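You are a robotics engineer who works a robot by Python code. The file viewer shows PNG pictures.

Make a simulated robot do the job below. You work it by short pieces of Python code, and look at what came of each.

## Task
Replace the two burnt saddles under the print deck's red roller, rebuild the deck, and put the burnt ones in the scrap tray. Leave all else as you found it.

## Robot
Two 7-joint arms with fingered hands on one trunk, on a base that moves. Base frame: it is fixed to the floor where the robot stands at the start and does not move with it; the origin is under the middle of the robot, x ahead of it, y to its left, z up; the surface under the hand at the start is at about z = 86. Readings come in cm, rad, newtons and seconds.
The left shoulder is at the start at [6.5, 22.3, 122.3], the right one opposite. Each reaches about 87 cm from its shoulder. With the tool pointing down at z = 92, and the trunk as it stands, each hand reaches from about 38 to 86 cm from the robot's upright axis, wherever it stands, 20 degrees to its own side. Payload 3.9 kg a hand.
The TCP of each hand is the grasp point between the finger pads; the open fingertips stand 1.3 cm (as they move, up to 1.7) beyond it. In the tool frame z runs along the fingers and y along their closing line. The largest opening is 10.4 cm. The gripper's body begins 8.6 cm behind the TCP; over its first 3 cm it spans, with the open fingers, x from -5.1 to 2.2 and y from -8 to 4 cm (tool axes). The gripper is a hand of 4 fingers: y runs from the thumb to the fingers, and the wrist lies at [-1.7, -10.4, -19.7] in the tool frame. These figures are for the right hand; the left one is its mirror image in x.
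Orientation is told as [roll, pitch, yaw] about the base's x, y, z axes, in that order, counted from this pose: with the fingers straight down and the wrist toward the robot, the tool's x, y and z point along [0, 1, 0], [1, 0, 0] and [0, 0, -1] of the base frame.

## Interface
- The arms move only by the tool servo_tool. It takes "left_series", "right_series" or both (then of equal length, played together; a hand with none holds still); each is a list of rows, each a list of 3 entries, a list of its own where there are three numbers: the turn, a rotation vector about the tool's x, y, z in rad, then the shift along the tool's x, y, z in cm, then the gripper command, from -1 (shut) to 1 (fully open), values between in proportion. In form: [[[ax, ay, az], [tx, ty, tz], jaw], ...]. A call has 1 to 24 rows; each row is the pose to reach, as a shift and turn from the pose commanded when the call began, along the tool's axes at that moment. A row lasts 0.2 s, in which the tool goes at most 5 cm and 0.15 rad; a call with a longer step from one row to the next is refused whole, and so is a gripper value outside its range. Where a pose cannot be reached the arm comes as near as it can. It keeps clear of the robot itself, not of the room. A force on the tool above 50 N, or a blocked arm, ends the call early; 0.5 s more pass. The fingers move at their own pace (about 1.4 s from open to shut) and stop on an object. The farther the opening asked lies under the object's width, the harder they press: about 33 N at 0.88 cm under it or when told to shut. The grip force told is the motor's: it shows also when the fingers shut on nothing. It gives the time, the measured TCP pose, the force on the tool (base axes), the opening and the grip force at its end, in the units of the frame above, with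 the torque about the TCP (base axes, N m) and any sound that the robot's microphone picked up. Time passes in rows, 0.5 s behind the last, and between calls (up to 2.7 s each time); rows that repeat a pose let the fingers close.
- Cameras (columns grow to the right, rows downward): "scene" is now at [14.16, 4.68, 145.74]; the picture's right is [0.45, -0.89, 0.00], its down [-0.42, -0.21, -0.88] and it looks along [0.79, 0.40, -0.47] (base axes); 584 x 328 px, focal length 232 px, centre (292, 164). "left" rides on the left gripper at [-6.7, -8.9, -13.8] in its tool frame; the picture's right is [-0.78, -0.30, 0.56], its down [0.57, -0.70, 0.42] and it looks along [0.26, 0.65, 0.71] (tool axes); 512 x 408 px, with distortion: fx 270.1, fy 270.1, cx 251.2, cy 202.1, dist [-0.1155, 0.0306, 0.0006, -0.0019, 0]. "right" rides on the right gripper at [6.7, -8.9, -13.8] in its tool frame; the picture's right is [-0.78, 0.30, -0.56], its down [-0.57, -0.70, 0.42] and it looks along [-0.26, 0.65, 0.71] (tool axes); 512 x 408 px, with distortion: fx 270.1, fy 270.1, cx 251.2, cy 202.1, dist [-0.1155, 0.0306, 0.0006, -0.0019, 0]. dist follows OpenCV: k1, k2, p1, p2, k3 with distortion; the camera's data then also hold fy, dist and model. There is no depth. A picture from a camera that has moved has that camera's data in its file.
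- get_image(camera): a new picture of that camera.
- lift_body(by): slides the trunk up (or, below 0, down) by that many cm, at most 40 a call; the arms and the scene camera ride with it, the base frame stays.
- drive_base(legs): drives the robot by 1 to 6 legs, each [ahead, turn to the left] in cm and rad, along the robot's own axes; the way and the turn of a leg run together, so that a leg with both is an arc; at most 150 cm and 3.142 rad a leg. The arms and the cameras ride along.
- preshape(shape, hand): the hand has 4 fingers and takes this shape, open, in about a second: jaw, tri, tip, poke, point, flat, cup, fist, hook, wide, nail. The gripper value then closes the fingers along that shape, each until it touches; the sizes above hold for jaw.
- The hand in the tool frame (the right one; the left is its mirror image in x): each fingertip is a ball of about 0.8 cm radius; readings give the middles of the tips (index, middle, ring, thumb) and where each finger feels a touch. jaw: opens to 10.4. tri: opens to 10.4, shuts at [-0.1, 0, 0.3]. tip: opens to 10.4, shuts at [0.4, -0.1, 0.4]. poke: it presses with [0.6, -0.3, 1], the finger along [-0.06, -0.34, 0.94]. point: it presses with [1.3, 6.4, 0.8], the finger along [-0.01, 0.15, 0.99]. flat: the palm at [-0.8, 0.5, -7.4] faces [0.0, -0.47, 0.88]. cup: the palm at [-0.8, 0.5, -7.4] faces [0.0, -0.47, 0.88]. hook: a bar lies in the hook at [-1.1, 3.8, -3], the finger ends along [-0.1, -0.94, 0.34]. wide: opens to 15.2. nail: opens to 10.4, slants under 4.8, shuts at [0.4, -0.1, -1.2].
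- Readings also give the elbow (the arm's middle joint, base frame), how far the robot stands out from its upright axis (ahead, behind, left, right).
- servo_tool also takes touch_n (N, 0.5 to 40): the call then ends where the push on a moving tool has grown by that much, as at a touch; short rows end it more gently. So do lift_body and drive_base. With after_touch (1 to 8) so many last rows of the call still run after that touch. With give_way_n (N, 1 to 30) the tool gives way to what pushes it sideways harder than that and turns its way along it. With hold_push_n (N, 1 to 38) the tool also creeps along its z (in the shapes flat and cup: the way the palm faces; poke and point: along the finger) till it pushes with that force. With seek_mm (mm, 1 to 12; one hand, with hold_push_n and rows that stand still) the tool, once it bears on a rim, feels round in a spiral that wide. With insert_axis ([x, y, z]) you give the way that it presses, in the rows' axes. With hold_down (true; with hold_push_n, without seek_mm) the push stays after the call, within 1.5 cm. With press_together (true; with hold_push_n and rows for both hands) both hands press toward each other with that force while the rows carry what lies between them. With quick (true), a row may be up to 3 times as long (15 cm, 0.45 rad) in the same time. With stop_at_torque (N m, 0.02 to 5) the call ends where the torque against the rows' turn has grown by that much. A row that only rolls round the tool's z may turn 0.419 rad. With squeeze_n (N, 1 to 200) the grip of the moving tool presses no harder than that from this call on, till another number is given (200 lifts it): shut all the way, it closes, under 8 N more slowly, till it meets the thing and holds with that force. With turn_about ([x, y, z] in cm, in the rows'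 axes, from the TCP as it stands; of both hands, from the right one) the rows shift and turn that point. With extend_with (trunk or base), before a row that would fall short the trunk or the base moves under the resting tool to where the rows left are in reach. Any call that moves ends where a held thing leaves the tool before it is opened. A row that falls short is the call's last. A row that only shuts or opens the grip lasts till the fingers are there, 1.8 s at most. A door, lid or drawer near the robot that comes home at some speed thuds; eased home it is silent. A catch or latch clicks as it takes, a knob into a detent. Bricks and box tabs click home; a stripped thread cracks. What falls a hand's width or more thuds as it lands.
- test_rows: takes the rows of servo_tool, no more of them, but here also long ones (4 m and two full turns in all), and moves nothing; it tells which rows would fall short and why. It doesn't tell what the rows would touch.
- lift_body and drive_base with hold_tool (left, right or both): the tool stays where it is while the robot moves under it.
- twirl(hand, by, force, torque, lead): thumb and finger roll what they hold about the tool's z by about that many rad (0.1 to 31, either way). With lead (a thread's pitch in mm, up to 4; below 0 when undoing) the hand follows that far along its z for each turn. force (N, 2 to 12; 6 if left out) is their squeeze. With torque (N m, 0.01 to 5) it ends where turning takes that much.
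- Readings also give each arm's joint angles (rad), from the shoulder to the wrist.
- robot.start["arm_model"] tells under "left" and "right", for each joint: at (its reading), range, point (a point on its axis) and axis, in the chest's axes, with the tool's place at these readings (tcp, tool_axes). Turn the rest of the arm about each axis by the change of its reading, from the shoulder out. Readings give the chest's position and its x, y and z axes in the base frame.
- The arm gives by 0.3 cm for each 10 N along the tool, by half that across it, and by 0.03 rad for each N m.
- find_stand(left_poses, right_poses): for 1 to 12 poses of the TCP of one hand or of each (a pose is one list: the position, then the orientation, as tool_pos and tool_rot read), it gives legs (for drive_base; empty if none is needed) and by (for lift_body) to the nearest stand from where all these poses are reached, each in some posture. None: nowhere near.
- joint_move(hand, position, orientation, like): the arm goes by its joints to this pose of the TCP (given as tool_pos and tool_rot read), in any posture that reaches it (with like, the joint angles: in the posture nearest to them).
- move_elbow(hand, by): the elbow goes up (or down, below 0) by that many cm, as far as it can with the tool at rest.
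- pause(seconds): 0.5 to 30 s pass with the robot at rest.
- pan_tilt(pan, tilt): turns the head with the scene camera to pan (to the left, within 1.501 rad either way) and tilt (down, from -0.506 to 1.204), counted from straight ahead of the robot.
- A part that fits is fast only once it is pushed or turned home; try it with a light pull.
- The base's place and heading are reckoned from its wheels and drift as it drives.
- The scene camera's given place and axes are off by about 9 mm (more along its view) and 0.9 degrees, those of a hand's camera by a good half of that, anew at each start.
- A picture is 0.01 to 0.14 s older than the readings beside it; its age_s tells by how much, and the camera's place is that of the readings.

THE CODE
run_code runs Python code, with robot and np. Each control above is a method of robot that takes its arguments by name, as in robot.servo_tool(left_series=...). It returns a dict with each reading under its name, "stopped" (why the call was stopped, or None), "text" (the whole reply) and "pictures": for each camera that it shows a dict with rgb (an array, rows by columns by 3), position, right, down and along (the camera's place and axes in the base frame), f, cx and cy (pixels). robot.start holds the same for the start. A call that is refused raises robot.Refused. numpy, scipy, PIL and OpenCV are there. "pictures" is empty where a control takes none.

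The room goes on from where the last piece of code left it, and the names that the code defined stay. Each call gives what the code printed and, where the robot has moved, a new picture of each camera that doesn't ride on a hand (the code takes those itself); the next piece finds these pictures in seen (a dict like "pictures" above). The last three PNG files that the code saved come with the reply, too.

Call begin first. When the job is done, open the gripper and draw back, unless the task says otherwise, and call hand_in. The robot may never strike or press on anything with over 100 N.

Request:
begin()

```text
The code runs in /workdir/runs/start0.
t: 0.0
left_tool_pos: [37.92, 47.35, 122.83]
left_tool_rot: [0.001, 0.0, 0.0]
left_ft_force: [0.3, 0.3, 0.2]
left_wrist_torque: [0.01, -0.01, -0.03]
left_grip_width: 10.4
left_grip_force: 0.1
left_shape: jaw
left_fingertips: [[-1.19, 5.9, 0.36], [1.09, 5.91, 0.38], [3.56, 6.0, -0.07], [-0.05, -5.95, 0.1]]
left_joint angles: [-0.26, 1.262, 1.065, 2.196, 1.55, -1.784, 0.312]
left_elbow: [4.17, 50.52, 116.14]
right_tool_pos: [61.93, 2.82, 116.82]
right_tool_rot: [-0.002, 0.002, 0.0]
right_ft_force: [0.7, 0.3, 0.1]
right_wrist_torque: [0.01, 0.01, 0.0]
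right_grip_width: 10.34
right_grip_force: 0.1
right_shape: jaw
right_fingertips: [[1.22, 5.91, 0.34], [-1.12, 6.02, 0.35], [-3.5, 5.86, -0.02], [0.03, -6.01, 0.11]]
right_joint angles: [1.501, 0.616, -0.855, 1.381, -2.173, 1.614, -2.215]
right_elbow: [37.46, -28.21, 126.07]
trunk travel left (down, up): [-67.5, 26.5]
robot x, y, heading: [-0.05, -0.12, -0.0]
stands out: [69.6, 23.5, 56.9, 36.0]
chest position: [-0.03, 0.01, 122.31]
chest axes: [[1.0, 0.0, -0.0002], [0.0, 1.0, -0.0002], [0.0002, 0.0002, 1.0]]
head pan, tilt: [0.471, 0.485]
at 0 s; pictures: scene
```

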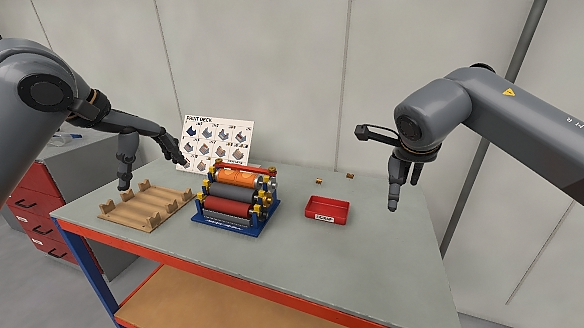

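```python
from PIL import Image
import cv2, json
print(robot.start.keys())
def save(p,name,scale=2,crop=None):
    im=Image.fromarray(p['rgb'])
    if crop: im=im.crop(crop)
    im=im.resize((int(im.width*scale),int(im.height*scale)),Image.LANCZOS)
    im.save(name)
for c in ['scene','left','right']:
    r=robot.get_image(camera=c)
    p=r['pictures'][c]
    print(c,{k:v for k,v in p.items() if k!='rgb'})
    if c=='scene': save(p,'scene.png',5,(80,100,380,260))
    else: save(p,c+'.png',2)
print(json.dumps(robot.start['arm_model'],default=str))
```

```text
dict_keys(['stopped', 'text', 't', 'left_tool_pos', 'left_tool_rot', 'left_ft_force', 'left_wrist_torque', 'left_grip_width', 'left_grip_force', 'left_shape', 'left_fingertips', 'left_joint angles', 'left_elbow', 'right_tool_pos', 'right_tool_rot', 'right_ft_force', 'right_wrist_torque', 'right_grip_width', 'right_grip_force', 'right_shape', 'right_fingertips', 'right_joint angles', 'right_elbow', 'trunk travel left (down, up)', 'robot x, y, heading', 'stands out', 'chest position', 'chest axes', 'head pan, tilt', 'pictures', 'arm_model'])
scene {'position': array([ 14.16,   4.68, 145.74]), 'right': array([ 4.533e-01, -8.914e-01,  1.000e-04]), 'down': array([-0.4161, -0.2117, -0.8843]), 'along': array([ 0.7883,  0.4008, -0.4669]), 'f': 231.9, 'cx': 292.0, 'cy': 164.0, 'age_s': 0.032}
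left {'position': array([ 29.  ,  40.69, 136.59]), 'right': array([-0.2968, -0.7763, -0.5562]), 'down': array([-0.7011,  0.5726, -0.4251]), 'along': array([ 0.6484,  0.2637, -0.7142]), 'f': 270.1, 'cx': 251.2, 'cy': 202.1, 'fy': 270.1, 'dist': array([-0.1155,  0.0306,  0.0006, -0.0019,  0.    ]), 'model': 'radial', 'age_s': 0.043}
right {'position': array([ 52.85,   9.58, 130.58]), 'right': array([ 0.296 , -0.776 ,  0.5569]), 'down': array([-0.7022, -0.572 , -0.424 ]), 'along': array([ 0.6476, -0.2655, -0.7142]), 'f': 270.1, 'cx': 251.2, 'cy': 202.1, 'fy': 270.1, 'dist': array([-0.1155,  0.0306,  0.0006, -0.0019,  0.    ]), 'model': 'radial', 'age_s': 0.024}
{"left": {"at": [-0.26005, 1.26135, 1.06483, 2.19475, 1.55003, -1.7832, 0.31294], "range": [[-1.15192, 2.96706], [-0.40143, 2.56563], [-2.56563, 2.56563], [0.03491, 2.51327], [-2.86234, 2.86234], [-2.00713, 2.00713], [-3.00197, 3.00197]], "point": [[6.98, 15.33, 0.01], [6.45, 22.27, 0.08], [5.18, 30.48, -2.4], [4.14, 50.57, -6.14], [11.64, 50.11, 2.32], [27.42, 48.98, 20.33], [30.73, 48.98, 15.94]], "axis": [[0.0, -0.9553, -0.2957], [0.9664, 0.076, -0.2455], [0.1472, -0.9468, 0.2861], [0.7432, -0.085, -0.6636], [-0.6157, 0.3014, -0.7281], [-0.2463, -0.9513, -0.1855], [-0.6019, 0.0002, 0.7986]], "slides": [false, false, false, false, false, false, false], "tcp": [37.87, 47.3, 0.68], "tool_axes": [[0.0005, 1.0, 0.0002], [1.0, -0.0005, 0.0001], [0.0001, 0.0002, -1.0]]}, "right": {"at": [1.50116, 0.61628, -0.85504, 1.38125, -2.17241, 1.61443, -2.2157], "range": [[-1.15192, 2.96706], [-0.40143, 2.56563], [-2.56563, 2.56563], [0.03491, 2.51327], [-2.86234, 2.86234], [-2.00713, 2.00713], [-3.00197, 3.00197]], "point": [[6.98, -15.37, 0.01], [9.03, -21.76, 1.83], [17.25, -24.51, 2.08], [37.28, -28.31, 3.85], [44.84, -21.02,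 8.04], [51.41, 1.18, 14.27], [54.72, 1.18, 9.87]], "axis": [[0.0, -0.9554, 0.2954], [-0.0693, -0.2947, -0.9531], [0.9481, -0.3167, 0.0289], [-0.1513, -0.3693, 0.9169], [0.4533, 0.7984, 0.3964], [-0.6385, 0.6012, -0.4806], [0.6016, 0.0004, -0.7988]], "slides": [false, false, false, false, false, false, false], "tcp": [61.85, 2.87, -5.39], "tool_axes": [[-0.0002, 1.0, 0.0004], [1.0, 0.0002, -0.0003], [-0.0003, 0.0004, -1.0]]}}
at 0 s; pictures: scene.png, left.png, right.png
```

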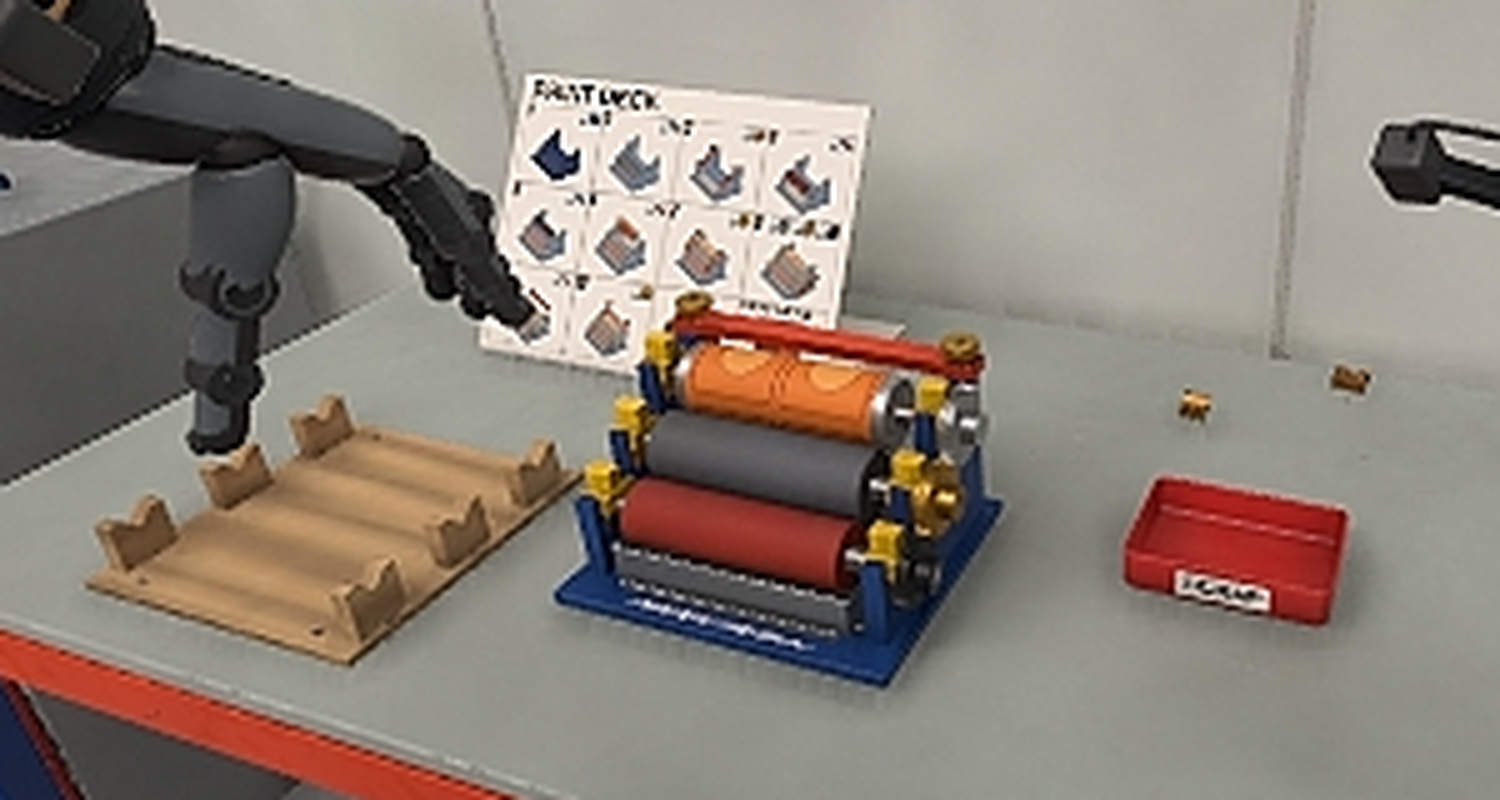

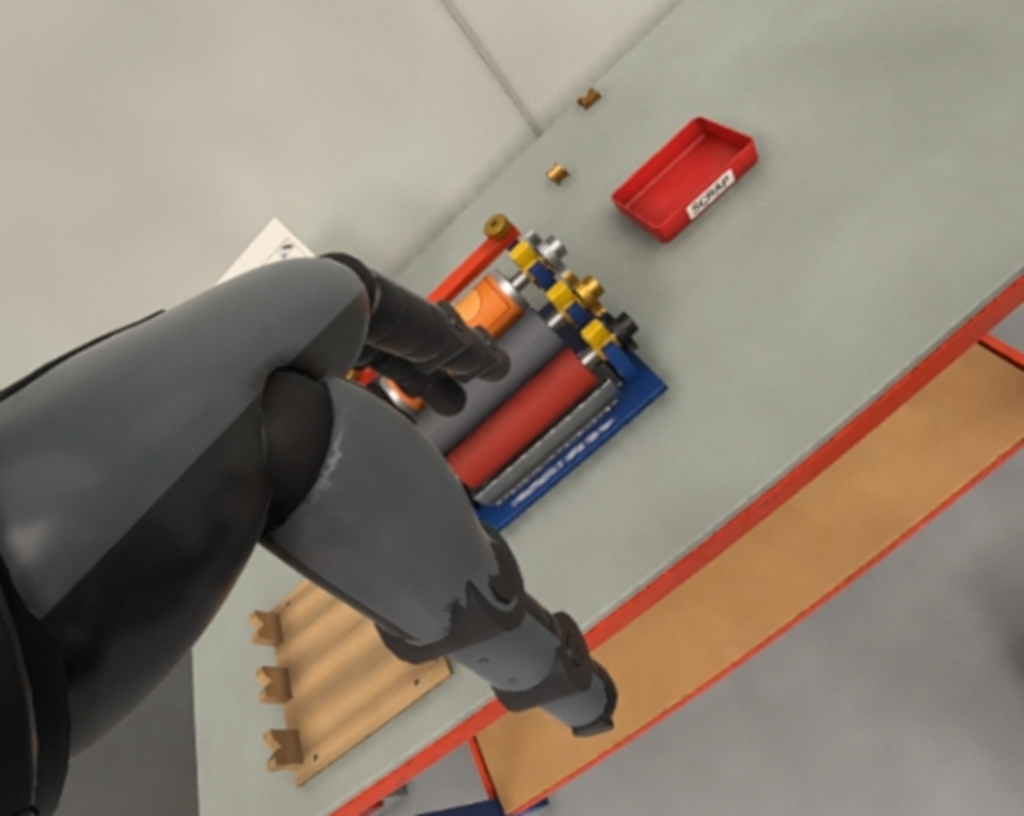

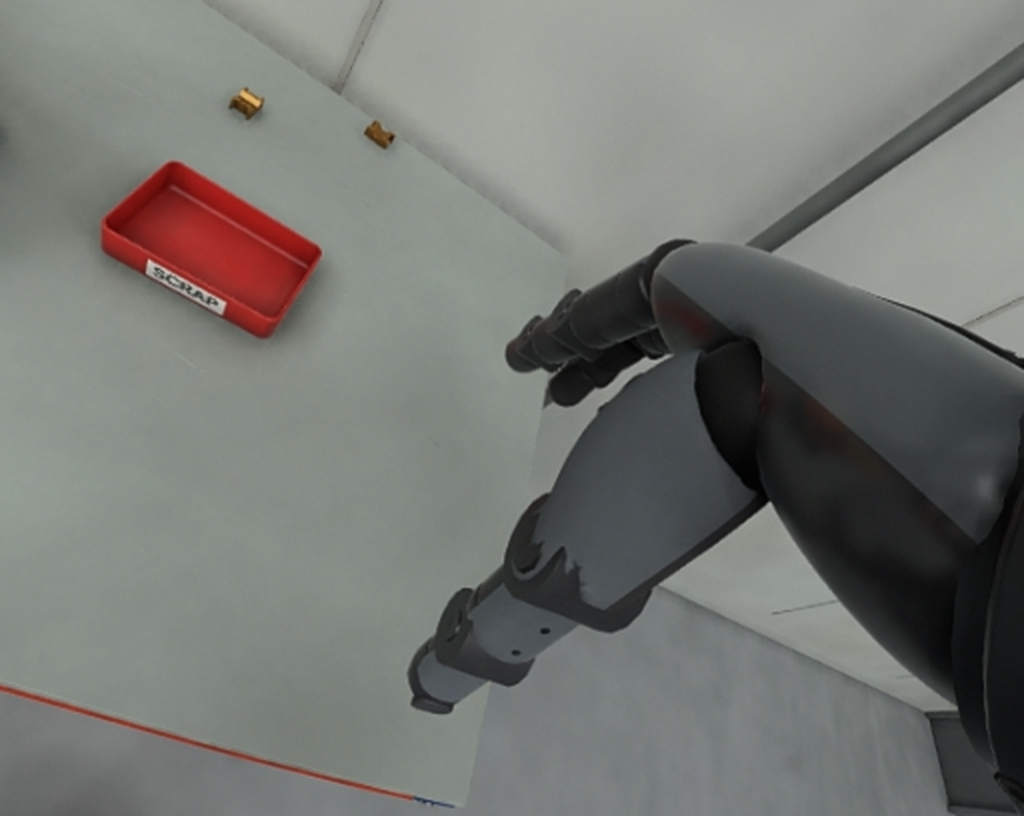

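```python
from scipy.spatial.transform import Rotation as Rot
R0=np.array([[0,1,0],[1,0,0],[0,0,-1.]]).T
def rpy2R(rpy): return Rot.from_euler('xyz',rpy).as_matrix()@R0
def R2rpy(R): return Rot.from_matrix(R@R0.T).as_euler('xyz')
def ray(p,u,v):
    fy=p.get('fy',p['f'])
    if 'dist' in p:
        K=np.array([[p['f'],0,p['cx']],[0,fy,p['cy']],[0,0,1]])
        xy=cv2.undistortPointsIter(np.array([[[u,v]]],float),K,np.array(p['dist']),None,None,(cv2.TERM_CRITERIA_COUNT|cv2.TERM_CRITERIA_EPS,50,1e-9))[0,0]
    else: xy=[(u-p['cx'])/p['f'],(v-p['cy'])/fy]
    d=p['right']*xy[0]+p['down']*xy[1]+p['along']
    return np.array(p['position']),d/np.linalg.norm(d)
def onz(p,u,v,z):
    o,d=ray(p,u,v); return o+d*(z-o[2])/d[2]
def proj(p,P):
    P=np.atleast_2d(np.array(P,float))-p['position']
    x=P@p['right']; y=P@p['down']; z=P@p['along']
    x=x/z;y=y/z
    if 'dist' in p:
        k1,k2,p1,p2,k3=p['dist']; r2=x*x+y*y; rad=1+k1*r2+k2*r2*r2+k3*r2**3
        x,y=x*rad+2*p1*x*y+p2*(r2+2*x*x), y*rad+p1*(r2+2*y*y)+2*p2*x*y
    return np.stack([x*p['f']+p['cx'],y*p.get('fy',p['f'])+p['cy']],1)
def tri(obs):
    A=np.zeros((3,3));b=np.zeros(3);rs=[]
    for p,u,v in obs:
        o,d=ray(p,u,v);M=np.eye(3)-np.outer(d,d);A+=M;b+=M@o;rs.append((o,M))
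    X=np.linalg.solve(A,b)
    return X,[round(float(np.linalg.norm(M@(X-o))),2) for o,M in rs]
np.set_printoptions(precision=2,suppress=True,linewidth=160)
P={}
for c in ['scene','left','right']:
    P[c+'0']=robot.get_image(camera=c)['pictures'][c]
s=P['scene0'];l=P['left0'];r_=P['right0']
def sc(x,y): return (80+x/5-.4,100+y/5-.4)
print('sad1',tri([(s,*sc(1194,404)),(l,557/2,173/2),(r_,246/2,103/2)]))
print('sad2',tri([(s,*sc(1350,378)),(l,589/2,98/2),(r_,379/2,134/2)]))
print('deck FR',tri([(s,*sc(886,685)),(l,667/2,387/2)]))
print('nutR',tri([(s,*sc(960,345)),(l,497/2,226/2)]))
print('capFR',tri([(s,*sc(886,540)),(l,596/2,333/2)]))
print('capMR',tri([(s,*sc(908,465)),(l,561/2,295/2)]))
print('capBR',tri([(s,*sc(932,392)),(l,523/2,254/2)]))
for n,uv in dict(deckFL=(555,598),deckFR=(886,685),deckBR=(1003,503),rackFL=(86,585),rackFR=(350,662),rackBR=(585,475),trayFL=(1128,585),trayFR=(1325,625),cardL=(482,350),edge1=(0,620),edge2=(560,797),s1=(1194,410),s2=(1350,386)).items():
    print(n,onz(s,*sc(*uv),86))
for n,uv in dict(TFL=(50,214),TBL=(162,157),TBR=(420,188),TFR=(460,327)).items(): print(n,onz(s,*uv,86))
```

```text
sad1 (array([103.24,  35.4 ,  88.9 ]), [1.17, 0.59, 0.59])
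sad2 (array([113.76,  23.55,  89.41]), [1.13, 0.56, 0.57])
deck FR (array([60.43, 41.1 , 88.25]), [0.58, 0.58])
nutR (array([ 77.37,  45.07, 105.01]), [0.54, 0.54])
capFR (array([64.82, 43.5 , 96.53]), [0.58, 0.58])
capMR (array([ 68.47,  43.99, 100.14]), [0.47, 0.47])
capBR (array([ 72.68,  44.54, 103.65]), [0.53, 0.53])
deckFL [57.46 69.95 86.  ]
deckFR [61.49 42.42 86.  ]
deckBR [83.31 45.48 86.  ]
rackFL [ 42.11 103.4   86.  ]
rackFR [46.07 77.57 86.  ]
rackBR [70.14 80.38 86.  ]
trayFL [78.58 31.71 86.  ]
trayFR [81.13 16.94 86.  ]
cardL [ 81.63 107.64  86.  ]
edge1 [ 37.06 104.74  86.  ]
edge2 [44.53 55.11 86.  ]
s1 [104.59  36.37  86.  ]
s2 [115.86  24.11  86.  ]
TFL [ 34.65 121.44  86.  ]
TBL [ 88.35 127.74  86.  ]
TBR [120.66  -7.42  86.  ]
TFR [ 59.4  -16.93  86.  ]
at 0 s; pictures: none, as the robot has not moved
```

```python
ims=[]
for pan,tilt in [(1.4,0.6),(0.8,1.15),(0,1.2),(-0.9,0.6)]:
    robot.pan_tilt(pan=pan,tilt=tilt)
    ims.append(robot.get_image(camera='scene')['pictures']['scene']['rgb'])
Image.fromarray(np.vstack([np.hstack(ims[:2]),np.hstack(ims[2:])])).save('around.png')
r=robot.pan_tilt(pan=0.47,tilt=0.6)
print(r['text'])
```

```text
t: 8.1
left_tool_pos: [37.91, 47.35, 122.83]
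left_tool_rot: [0.001, 0.0, 0.0]
left_ft_force: [-0.4, -0.2, -0.6]
left_wrist_torque: [0.01, -0.02, 0.0]
left_grip_width: 10.4
left_grip_force: 0.0
left_shape: jaw
left_fingertips: [[-1.19, 5.9, 0.36], [1.09, 5.91, 0.38], [3.56, 6.0, -0.07], [-0.05, -5.95, 0.1]]
left_joint angles: [-0.26, 1.262, 1.065, 2.196, 1.55, -1.784, 0.312]
left_elbow: [4.17, 50.52, 116.14]
right_tool_pos: [61.93, 2.82, 116.82]
right_tool_rot: [-0.002, 0.002, 0.0]
right_ft_force: [-0.5, 0.6, -1.2]
right_wrist_torque: [0.01, -0.01, 0.0]
right_grip_width: 10.34
right_grip_force: 0.2
right_shape: jaw
right_fingertips: [[1.22, 5.91, 0.34], [-1.12, 6.02, 0.35], [-3.5, 5.86, -0.02], [0.03, -6.01, 0.11]]
right_joint angles: [1.501, 0.616, -0.855, 1.381, -2.173, 1.614, -2.215]
right_elbow: [37.46, -28.21, 126.07]
trunk travel left (down, up): [-67.5, 26.5]
robot x, y, heading: [-0.05, -0.12, -0.0]
stands out: [69.6, 23.5, 56.9, 36.0]
chest position: [-0.03, 0.01, 122.31]
chest axes: [[1.0, 0.0, -0.0001], [0.0, 1.0, -0.0002], [0.0001, 0.0002, 1.0]]
head pan, tilt: [0.468, 0.6]
at 8 s; pictures: scene, around.png
```

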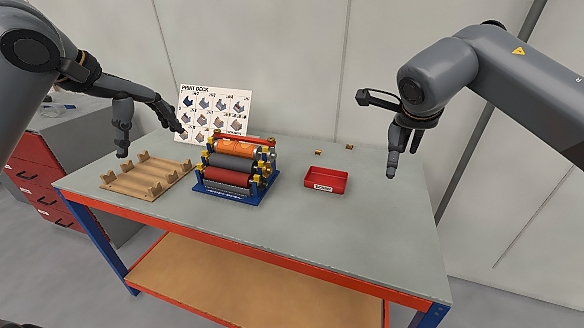

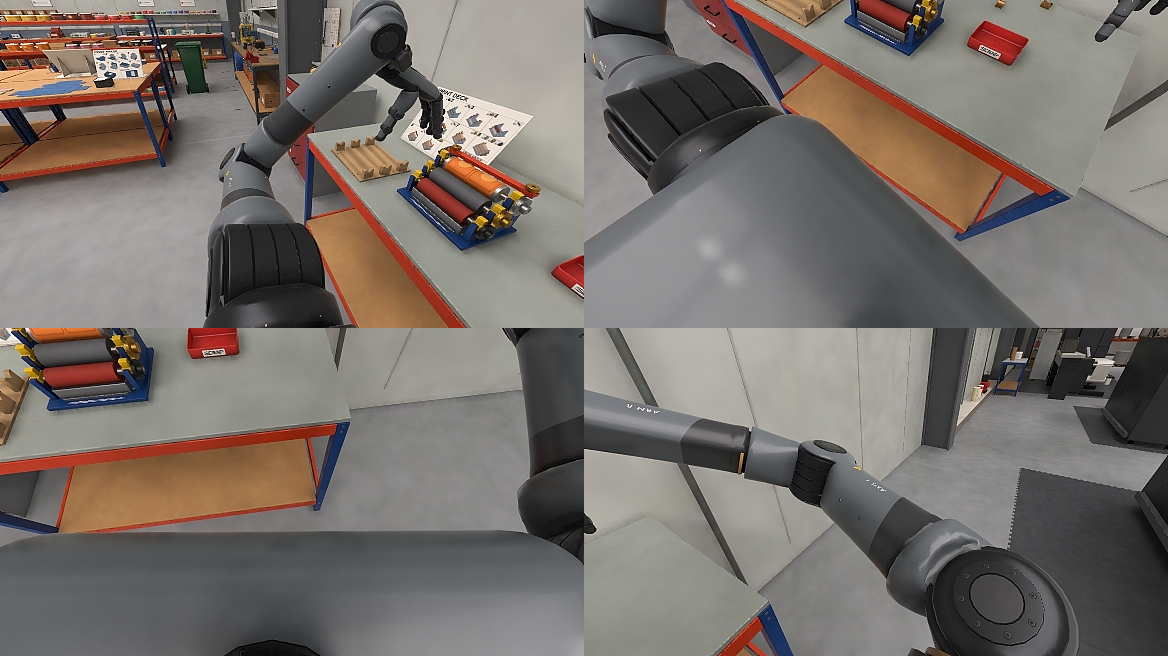

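```python
r=robot.lift_body(by=8)
tx,ty,th=8.0,47.0,0.176
a=np.arctan2(ty,tx)
r=robot.drive_base(legs=[[0,a],[float(np.hypot(tx,ty)),0],[0,th-a]])
print(r['text'])
r=robot.pan_tilt(pan=0.0,tilt=0.7)
```

```text
t: 19.2
left_tool_pos: [34.77, 101.06, 130.79]
left_tool_rot: [0.0, 0.001, 0.202]
left_ft_force: [0.8, 0.3, 0.4]
left_wrist_torque: [0.0, 0.03, -0.02]
left_grip_width: 10.4
left_grip_force: 0.1
left_shape: jaw
left_fingertips: [[-1.19, 5.9, 0.36], [1.09, 5.91, 0.38], [3.56, 6.0, -0.07], [-0.05, -5.95, 0.1]]
left_joint angles: [-0.258, 1.258, 1.065, 2.196, 1.548, -1.785, 0.312]
left_elbow: [1.17, 97.43, 123.84]
right_tool_pos: [67.14, 62.33, 124.77]
right_tool_rot: [0.001, -0.001, 0.205]
right_ft_force: [0.0, -0.3, 0.7]
right_wrist_torque: [-0.01, -0.01, 0.0]
right_grip_width: 10.34
right_grip_force: 0.0
right_shape: jaw
right_fingertips: [[1.22, 5.91, 0.34], [-1.12, 6.02, 0.35], [-3.48, 5.96, 0.06], [0.03, -6.01, 0.11]]
right_joint angles: [1.499, 0.618, -0.855, 1.384, -2.173, 1.614, -2.215]
right_elbow: [49.45, 26.83, 133.95]
trunk travel left (down, up): [-75.5, 18.5]
robot x, y, heading: [7.2, 47.02, 0.201]
stands out: [69.5, 24.4, 57.0, 36.0]
chest position: [7.22, 46.95, 130.28]
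chest axes: [[0.9795, 0.2016, 0.0001], [-0.2016, 0.9795, -0.0006], [-0.0002, 0.0006, 1.0]]
head pan, tilt: [0.468, 0.6]
at 20 s; pictures: scene
```

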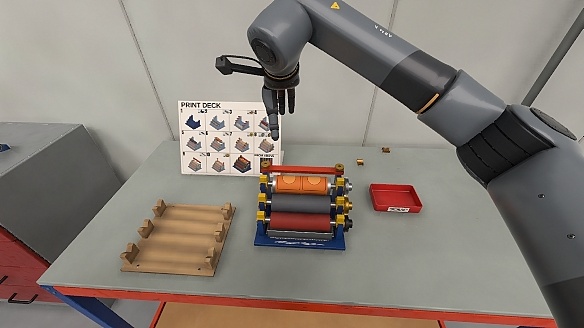

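```python
S={}
JAW={'left':1.0,'right':1.0}
def upd(r):
    for k,v in r.items():
        if k not in('pictures',): S[k]=v
    return r
def pose(h): return np.array(S[h+'_tool_pos'],float), rpy2R(S[h+'_tool_rot'])
def brief(h,r=None):
    r=r or S
    extra=[l for l in r['text'].split('\n') if not l.startswith(('t:','left_','right_','trunk','robot x','stands','chest','head'))]
    print(h,'pos',r[h+'_tool_pos'],'rot',r[h+'_tool_rot'],'F',r[h+'_ft_force'],'T',r[h+'_wrist_torque'],'w',r[h+'_grip_width'],'gf',r[h+'_grip_force'],'stop',r['stopped'],extra)
def rows_to(h,pos,R,jaw,step=3.0,astep=0.12,p0R0=None):
    p0,Ra=p0R0 or pose(h)
    dp=Ra.T@(np.array(pos,float)-p0); rv=Rot.from_matrix(Ra.T@R).as_rotvec()
    n=max(1,int(np.ceil(max(np.linalg.norm(dp)/step,np.linalg.norm(rv)/astep))))
    return [[list(map(float,rv*i/n)),list(map(float,dp*i/n)),float(jaw)] for i in range(1,n+1)]
def test(h,pos,R):
    r=robot.test_rows(**{h+'_series':rows_to(h,pos,R,JAW[h],step=10,astep=0.3)[:24]})
    return r['text']
def move(h,pos=None,R=None,jaw=None,step=3.0,astep=0.12,hold=0,quiet=False,**kw):
    if jaw is not None: JAW[h]=jaw
    p0,Ra=pose(h)
    pos=p0 if pos is None else np.array(pos,float); R=Ra if R is None else R
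    for it in range(8):
        rows=rows_to(h,pos,R,JAW[h],step,astep)
        last=len(rows)+hold<=24
        rr=(rows+[rows[-1]]*hold) if last else rows[:min(24,len(rows)-1)]
        r=upd(robot.servo_tool(**{h+'_series':rr},**kw))
        if last or r['stopped']: break
    if not quiet: brief(h,r)
    return r
def pic(c,name=None):
    r=robot.get_image(camera=c); p=r['pictures'][c]
    if name: P[name]=p
    return p
r=upd(robot.pause(seconds=0.5))
s1=pic('scene','scene1')
save(s1,'scene.png',5,(110,90,430,290))
print(s1['position'],s1['along'])
for n,a,b in [('TL',sc(528,75),(178.5,100)),('TR',sc(872,107),(282.5,101.5)),('BL',sc(482,350),(181,172))]:
    print(n,tri([(P['scene0'],*a),(s1,*b)]))
print(list(robot.get_image(camera='scene').keys()))
```

```text
[ 21.38  49.95 151.67] [ 0.75  0.15 -0.64]
TL (array([ 99.09, 113.28, 110.62]), [0.28, 0.28])
TR (array([103.68,  70.83, 111.81]), [0.34, 0.34])
BL (array([ 85.78, 113.47,  82.78]), [0.36, 0.36])
['stopped', 'text', 'taken', 'pictures']
at 21 s; pictures: scene, scene.png
```

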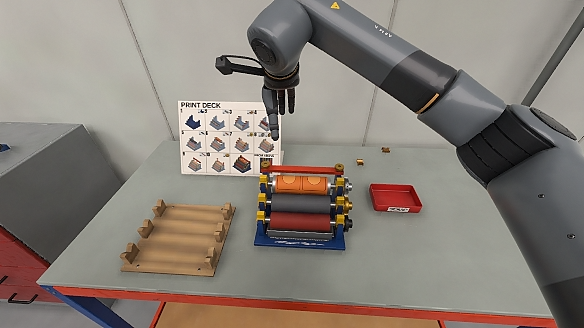

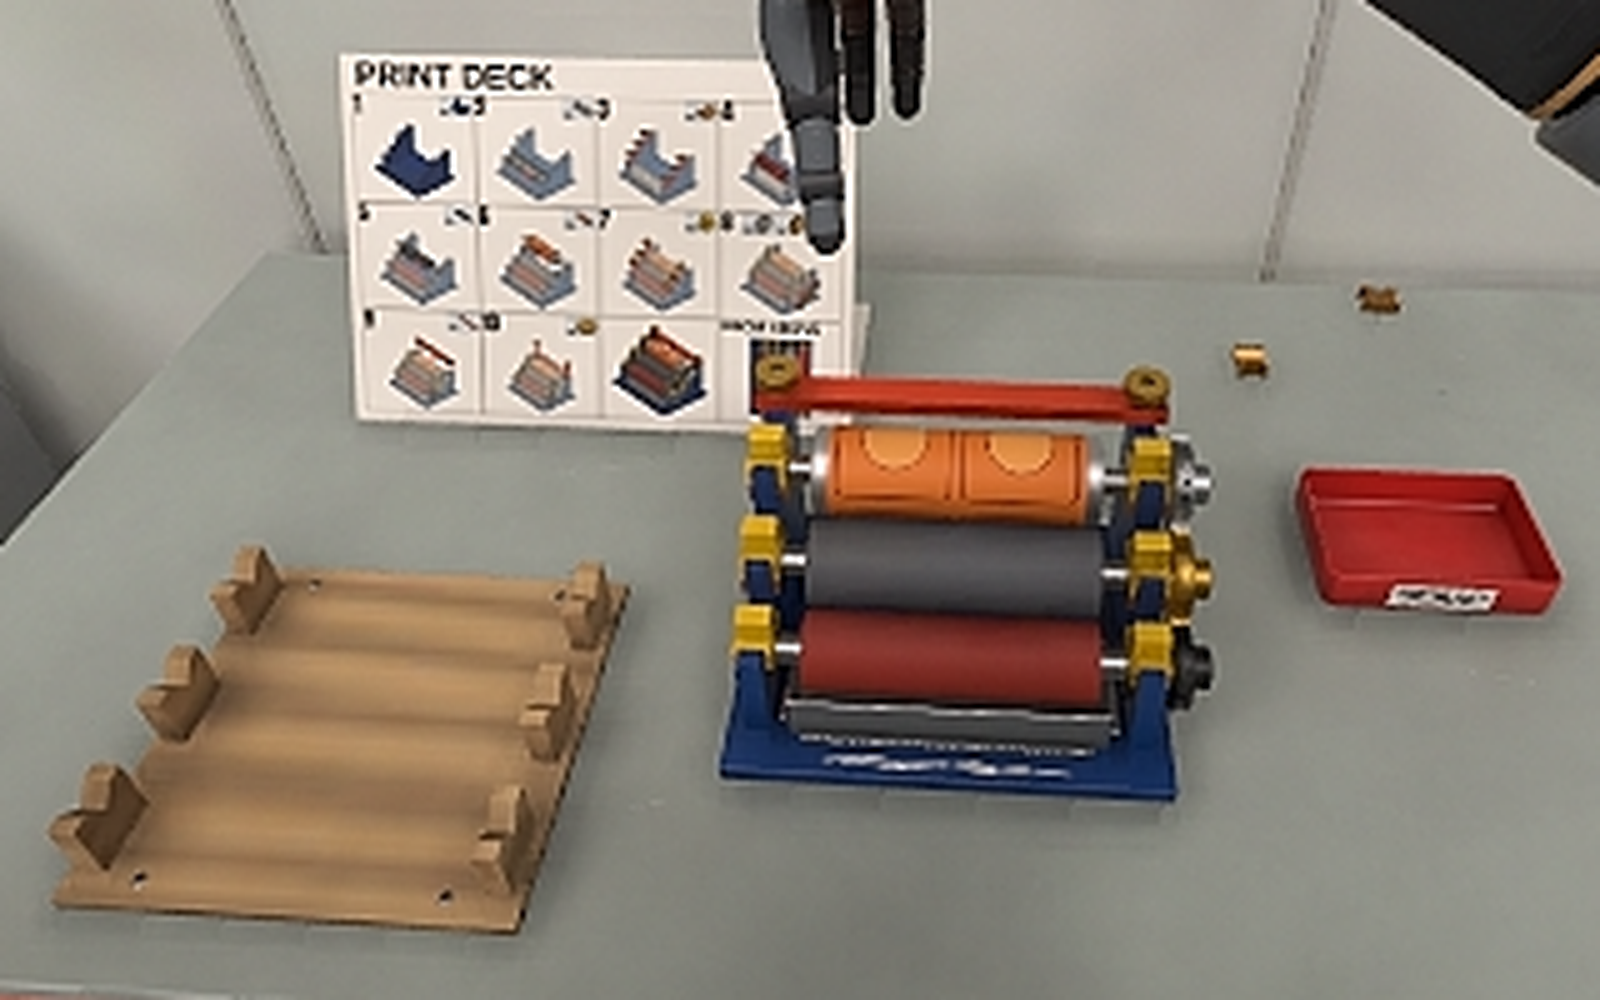

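```python
CAM={'left':dict(pos=np.array([-6.7,-8.9,-13.8]),right=np.array([-0.78,-0.30,0.56]),down=np.array([0.57,-0.70,0.42]),along=np.array([0.26,0.65,0.71])),
     'right':dict(pos=np.array([6.7,-8.9,-13.8]),right=np.array([-0.78,0.30,-0.56]),down=np.array([-0.57,-0.70,0.42]),along=np.array([-0.26,0.65,0.71]))}
def lookpos(h,R,target,uv,dist):
    c=CAM[h]; d=c['along']+c['right']*(uv[0]-251)/270+c['down']*(uv[1]-202)/270; d/=np.linalg.norm(d)
    cam=np.array(target)-dist*(R@d)
    return cam-R@c['pos'],cam
R=rpy2R([0,-0.45,0.35])
print(R[:,2])
tp,cam=lookpos('left',R,[92,91,99],(340,140),36)
print(tp,cam)
print(test('left',tp,R))
```

```text
[ 0.41  0.15 -0.9 ]
[ 70.38  94.79 104.12] [ 59.51  83.69 112.67]
every row is in reach
left fingertips at the last pose, as now bent (base frame): [[75.9, 95.5, 106.5], [75.2, 97.7, 106.5], [74.2, 99.9, 106.8], [65.3, 92.9, 101.5]]
at 21 s; pictures: scene
```

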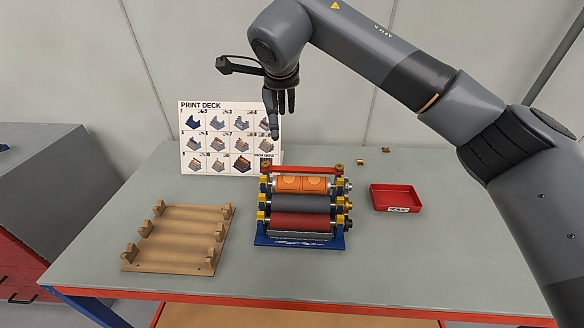

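```python
move('right',[58,28,124],rpy2R([0,0,0.2]),step=4)
move('left',tp+[-3,0,3],R,step=3)
p=pic('left','card1'); save(p,'left.png',3)
```

```text
right pos [57.49, 28.05, 124.3] rot [0.002, 0.002, 0.197] F [-0.4, -0.4, -0.5] T [0.0, 0.02, 0.0] w 10.37 gf 0.1 stop None ["right joints allow a turn about the tool's z of: [2.094, -0.175]"]
left pos [67.38, 94.84, 107.17] rot [0.002, -0.452, 0.349] F [0.2, -0.9, -0.1] T [0.02, 0.0, -0.03] w 10.4 gf 0.1 stop None ["left joints allow a turn about the tool's z of: [0.698, -2.967]"]
at 27 s; pictures: scene, left.png
```

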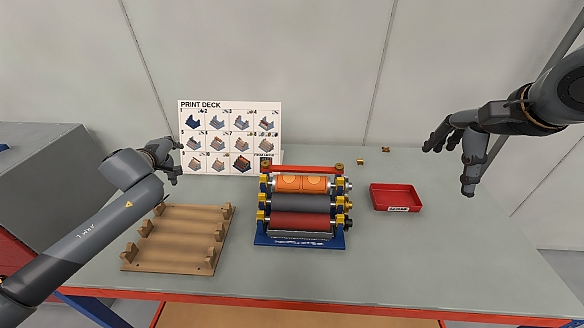

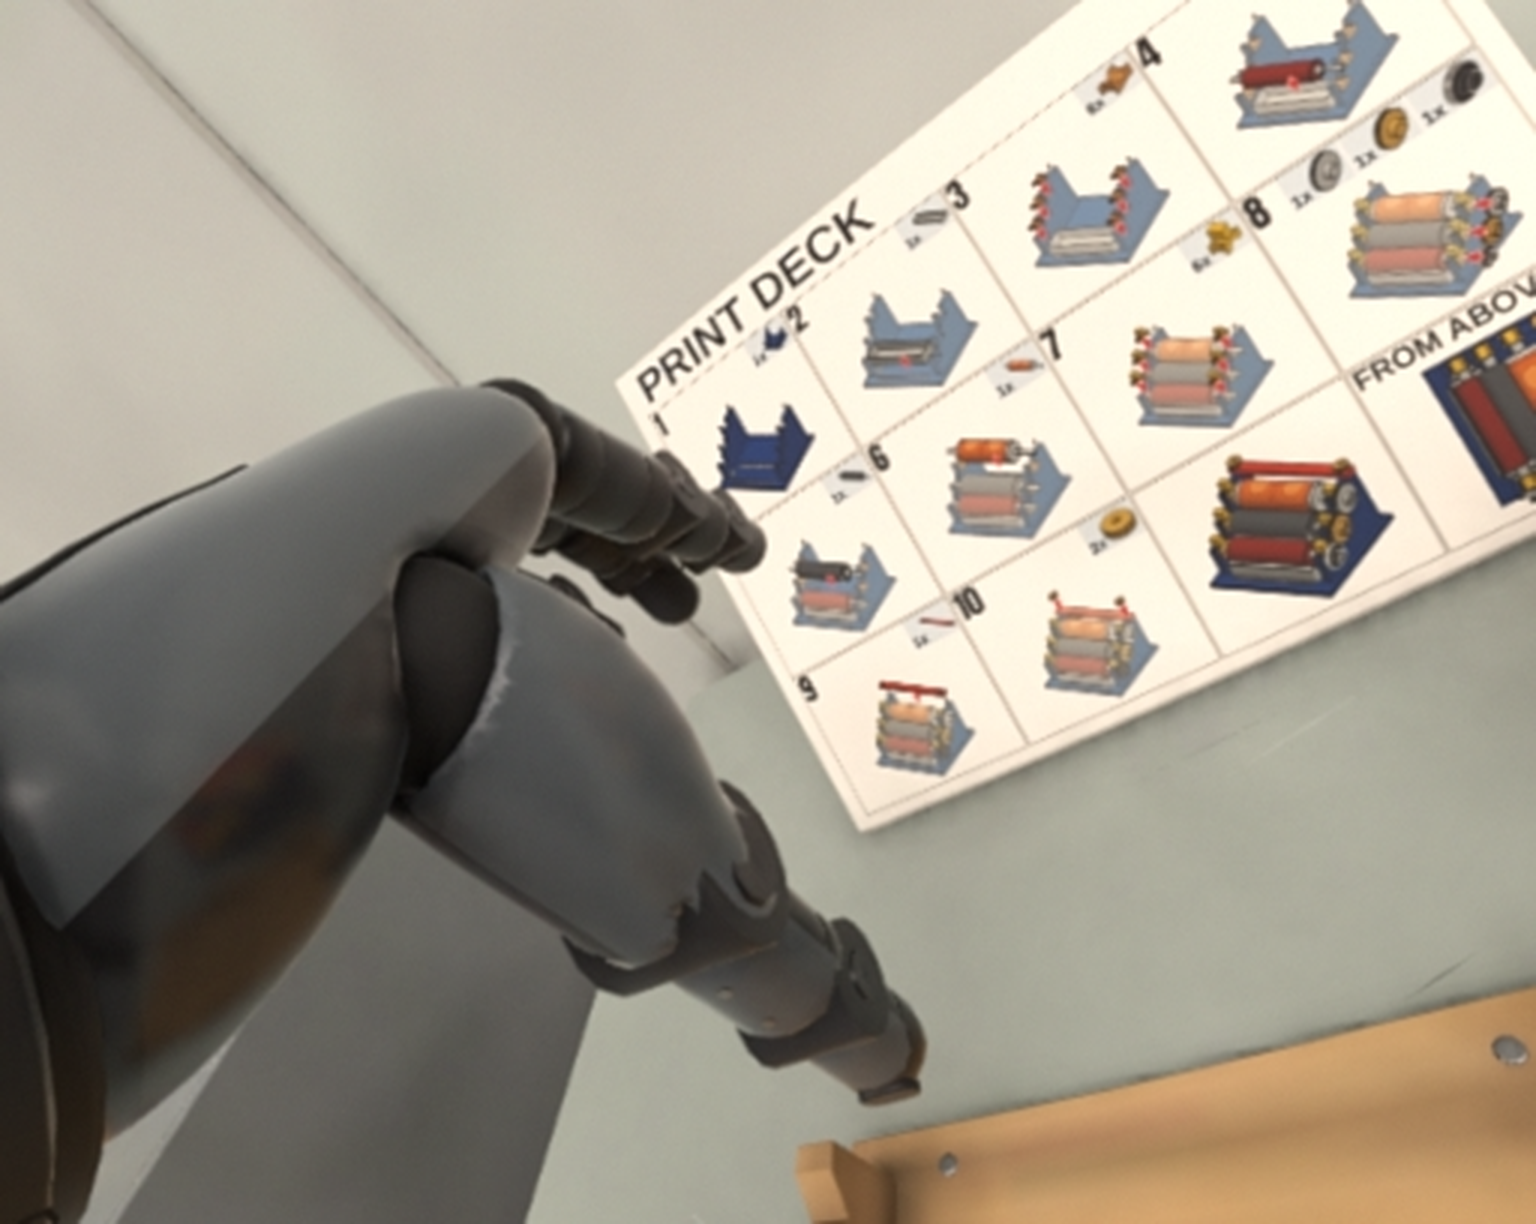

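```python
c1=P['card1']
for n,a,b in [('TL',(616/3,382/3),(178.5,100)),('BL',(863/3,830/3),(181,173))]:
    print(n,tri([(c1,*a),(s1,*b)]))
```

```text
TL (array([ 94.71, 109.05, 113.21]), [0.4, 0.4])
BL (array([ 43.5 ,  71.68, 128.62]), [0.5, 0.5])
at 27 s; pictures: none, as the robot has not moved
```

```python
BL=onz(c1,863/3,830/3,86); B2=onz(c1,1500/3,572/3,86); print(BL,B2, onz(s1,181,173.5,86), onz(s1,260,176,86))
TL=np.array([94.7,109.05,113.2])
ex=(B2-BL)/np.linalg.norm(B2-BL); up=TL-BL; up-=ex*(up@ex); H=np.linalg.norm(up); up/=H
nrm=np.cross(ex,up); print(ex,up,H,nrm)
tgt=BL+ex*29+up*15
R=rpy2R([0,-0.45,0.3])
tp,cam=lookpos('left',R,tgt,(340,150),27)
print(tgt,tp,cam,(tp-BL)@nrm,(tp+R[:,1]*7.5+R[:,2]*1.5-BL)@nrm)
print(test('left',tp,R))
```

```text
[ 85.03 109.95  86.  ] [87.99 77.36 86.  ] [ 82.38 110.1   86.  ] [87.63 77.17 86.  ]
[ 0.09 -1.    0.  ] [0.33 0.03 0.94] 28.827406718337357 [-0.94 -0.09  0.33]
[ 92.6   81.52 100.15] [ 79.78  87.39 102.56] [ 68.37  76.85 111.12] 12.340724242184628 6.138860061450926
every row is in reach
left fingertips at the last pose, as now bent (base frame): [[85.3, 87.9, 104.8], [84.8, 90.1, 104.8], [83.9, 92.4, 105.1], [74.6, 85.8, 99.8]]
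at 27 s; pictures: scene
```

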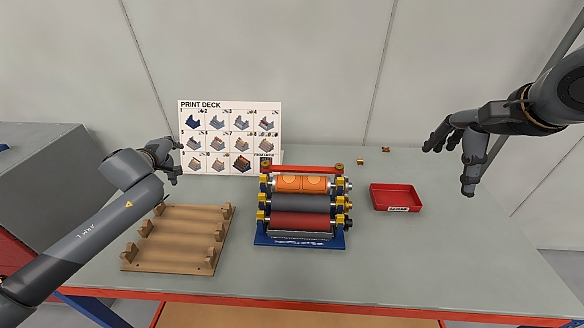

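```python
move('left',tp+[0,1,2],R,step=2.5)
p=pic('left','card2')
def rect(p,O,ex,ey,w,h,ppc):
    xs=(np.arange(int(w*ppc))+.5)/ppc; ys=(np.arange(int(h*ppc))+.5)/ppc
    X,Y=np.meshgrid(xs,ys); pts=O+X.reshape(-1,1)*ex+Y.reshape(-1,1)*ey
    uv=proj(p,pts).astype(np.float32).reshape(X.shape+(2,))
    return cv2.remap(p['rgb'],uv[...,0],uv[...,1],cv2.INTER_CUBIC)
Image.fromarray(rect(p,BL+up*30+ex*16,ex,-up,28,31,50)).save('card.png')
```

```text
left pos [79.68, 88.47, 104.53] rot [0.002, -0.453, 0.304] F [0.2, 0.3, 0.4] T [0.01, -0.01, 0.0] w 10.4 gf 0.0 stop None ["left joints allow a turn about the tool's z of: [0.698, -1.571]"]
at 29 s; pictures: scene, card.png
```

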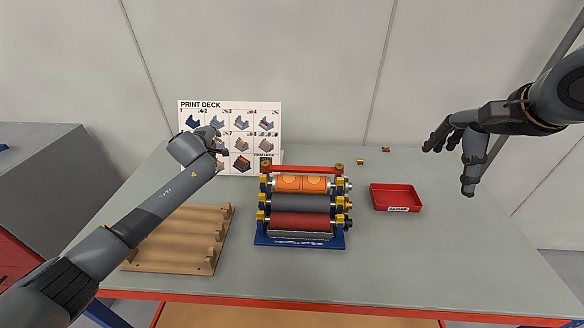

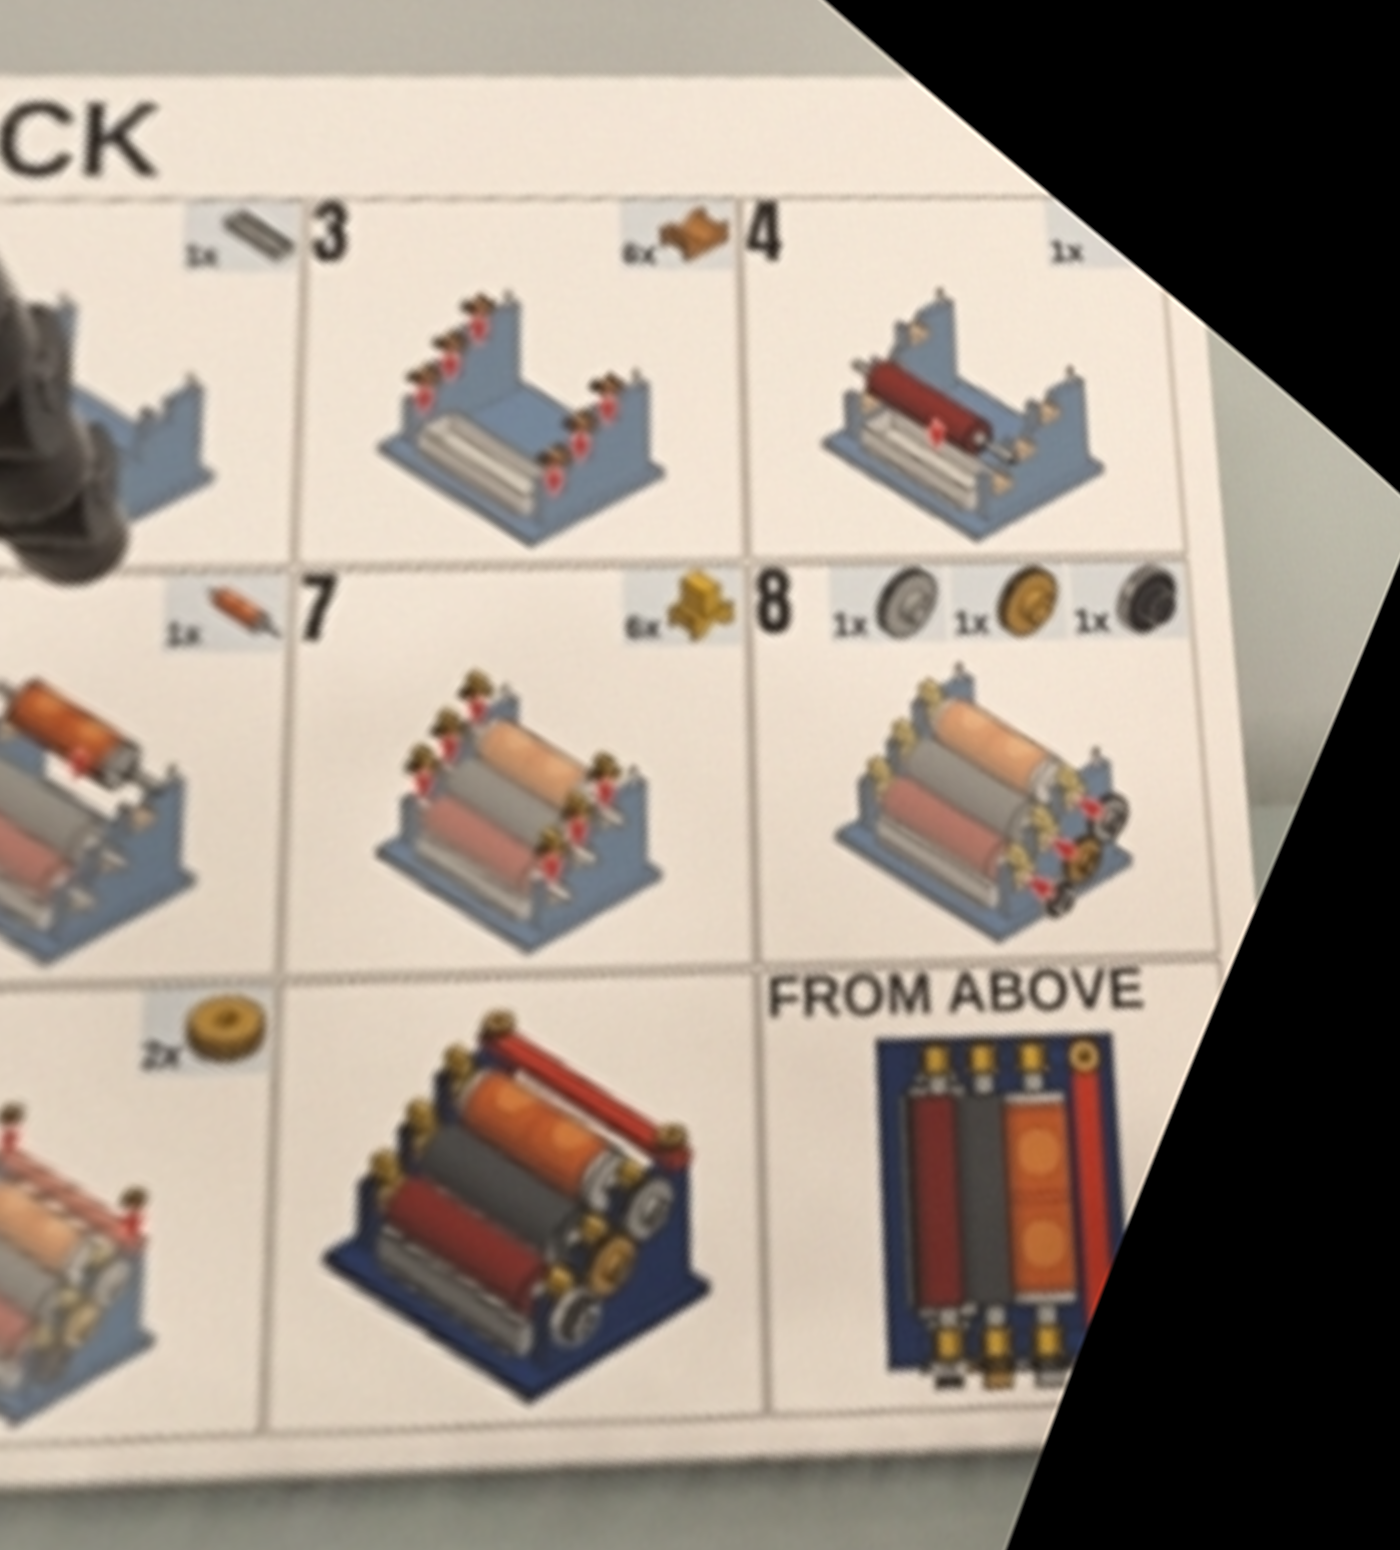

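```python
move('left',[62,88,112],rpy2R([0,-0.2,0.2]),step=3)
R=rpy2R([0,0,-0.5])
tp,cam=lookpos('left',R,[66,66,96],(340,170),24)
print(tp,cam,test('left',tp,R))
```

```text
left pos [62.12, 88.02, 112.17] rot [0.0, -0.199, 0.2] F [0.5, 0.2, 0.0] T [0.0, 0.05, -0.05] w 10.4 gf 0.1 stop None ["left joints allow a turn about the tool's z of: [3.665, -1.222]"]
[ 65.11  75.79 101.36] [ 54.08  74.18 115.16] every row is in reach
left fingertips at the last pose, as now bent (base frame): [[69.6, 71.9, 101.0], [70.8, 73.8, 100.9], [72.0, 75.9, 101.3], [59.8, 78.7, 101.2]]
at 32 s; pictures: scene
```

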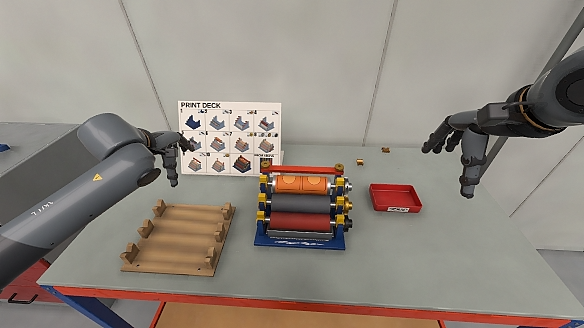

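```python
move('left',[63,79,108],rpy2R([0,0,-0.5]),step=3)
p=pic('left','dl1'); save(p,'left.png',3)
R=rpy2R([0,0,0.85])
tp,cam=lookpos('right',R,[69,43,96],(170,170),28)
print(tp,cam,test('right',tp,R))
```

```text
left pos [63.21, 78.98, 107.76] rot [-0.005, 0.003, -0.502] F [0.3, 0.0, 0.7] T [0.0, 0.03, -0.01] w 10.4 gf 0.0 stop None ["left joints allow a turn about the tool's z of: [2.967, -2.793]"]
[ 69.42  31.64 104.3 ] [ 58.51  29.38 118.1 ] right hand would fall short: row 2, 3 (row 2: joint 7 at its end (1 is at the shoulder); short by 2.2 cm and 0.087 rad; another posture of the arm reaches the last pose; with extend_with the robot looks for a place from which the rows are in reach)
right fingertips at the last pose, as now bent (base frame): [[72.8, 36.7, 103.6], [74.6, 35.2, 103.5], [76.4, 33.6, 103.9], [65.9, 26.9, 103.9]]
at 34 s; pictures: scene, left.png
```

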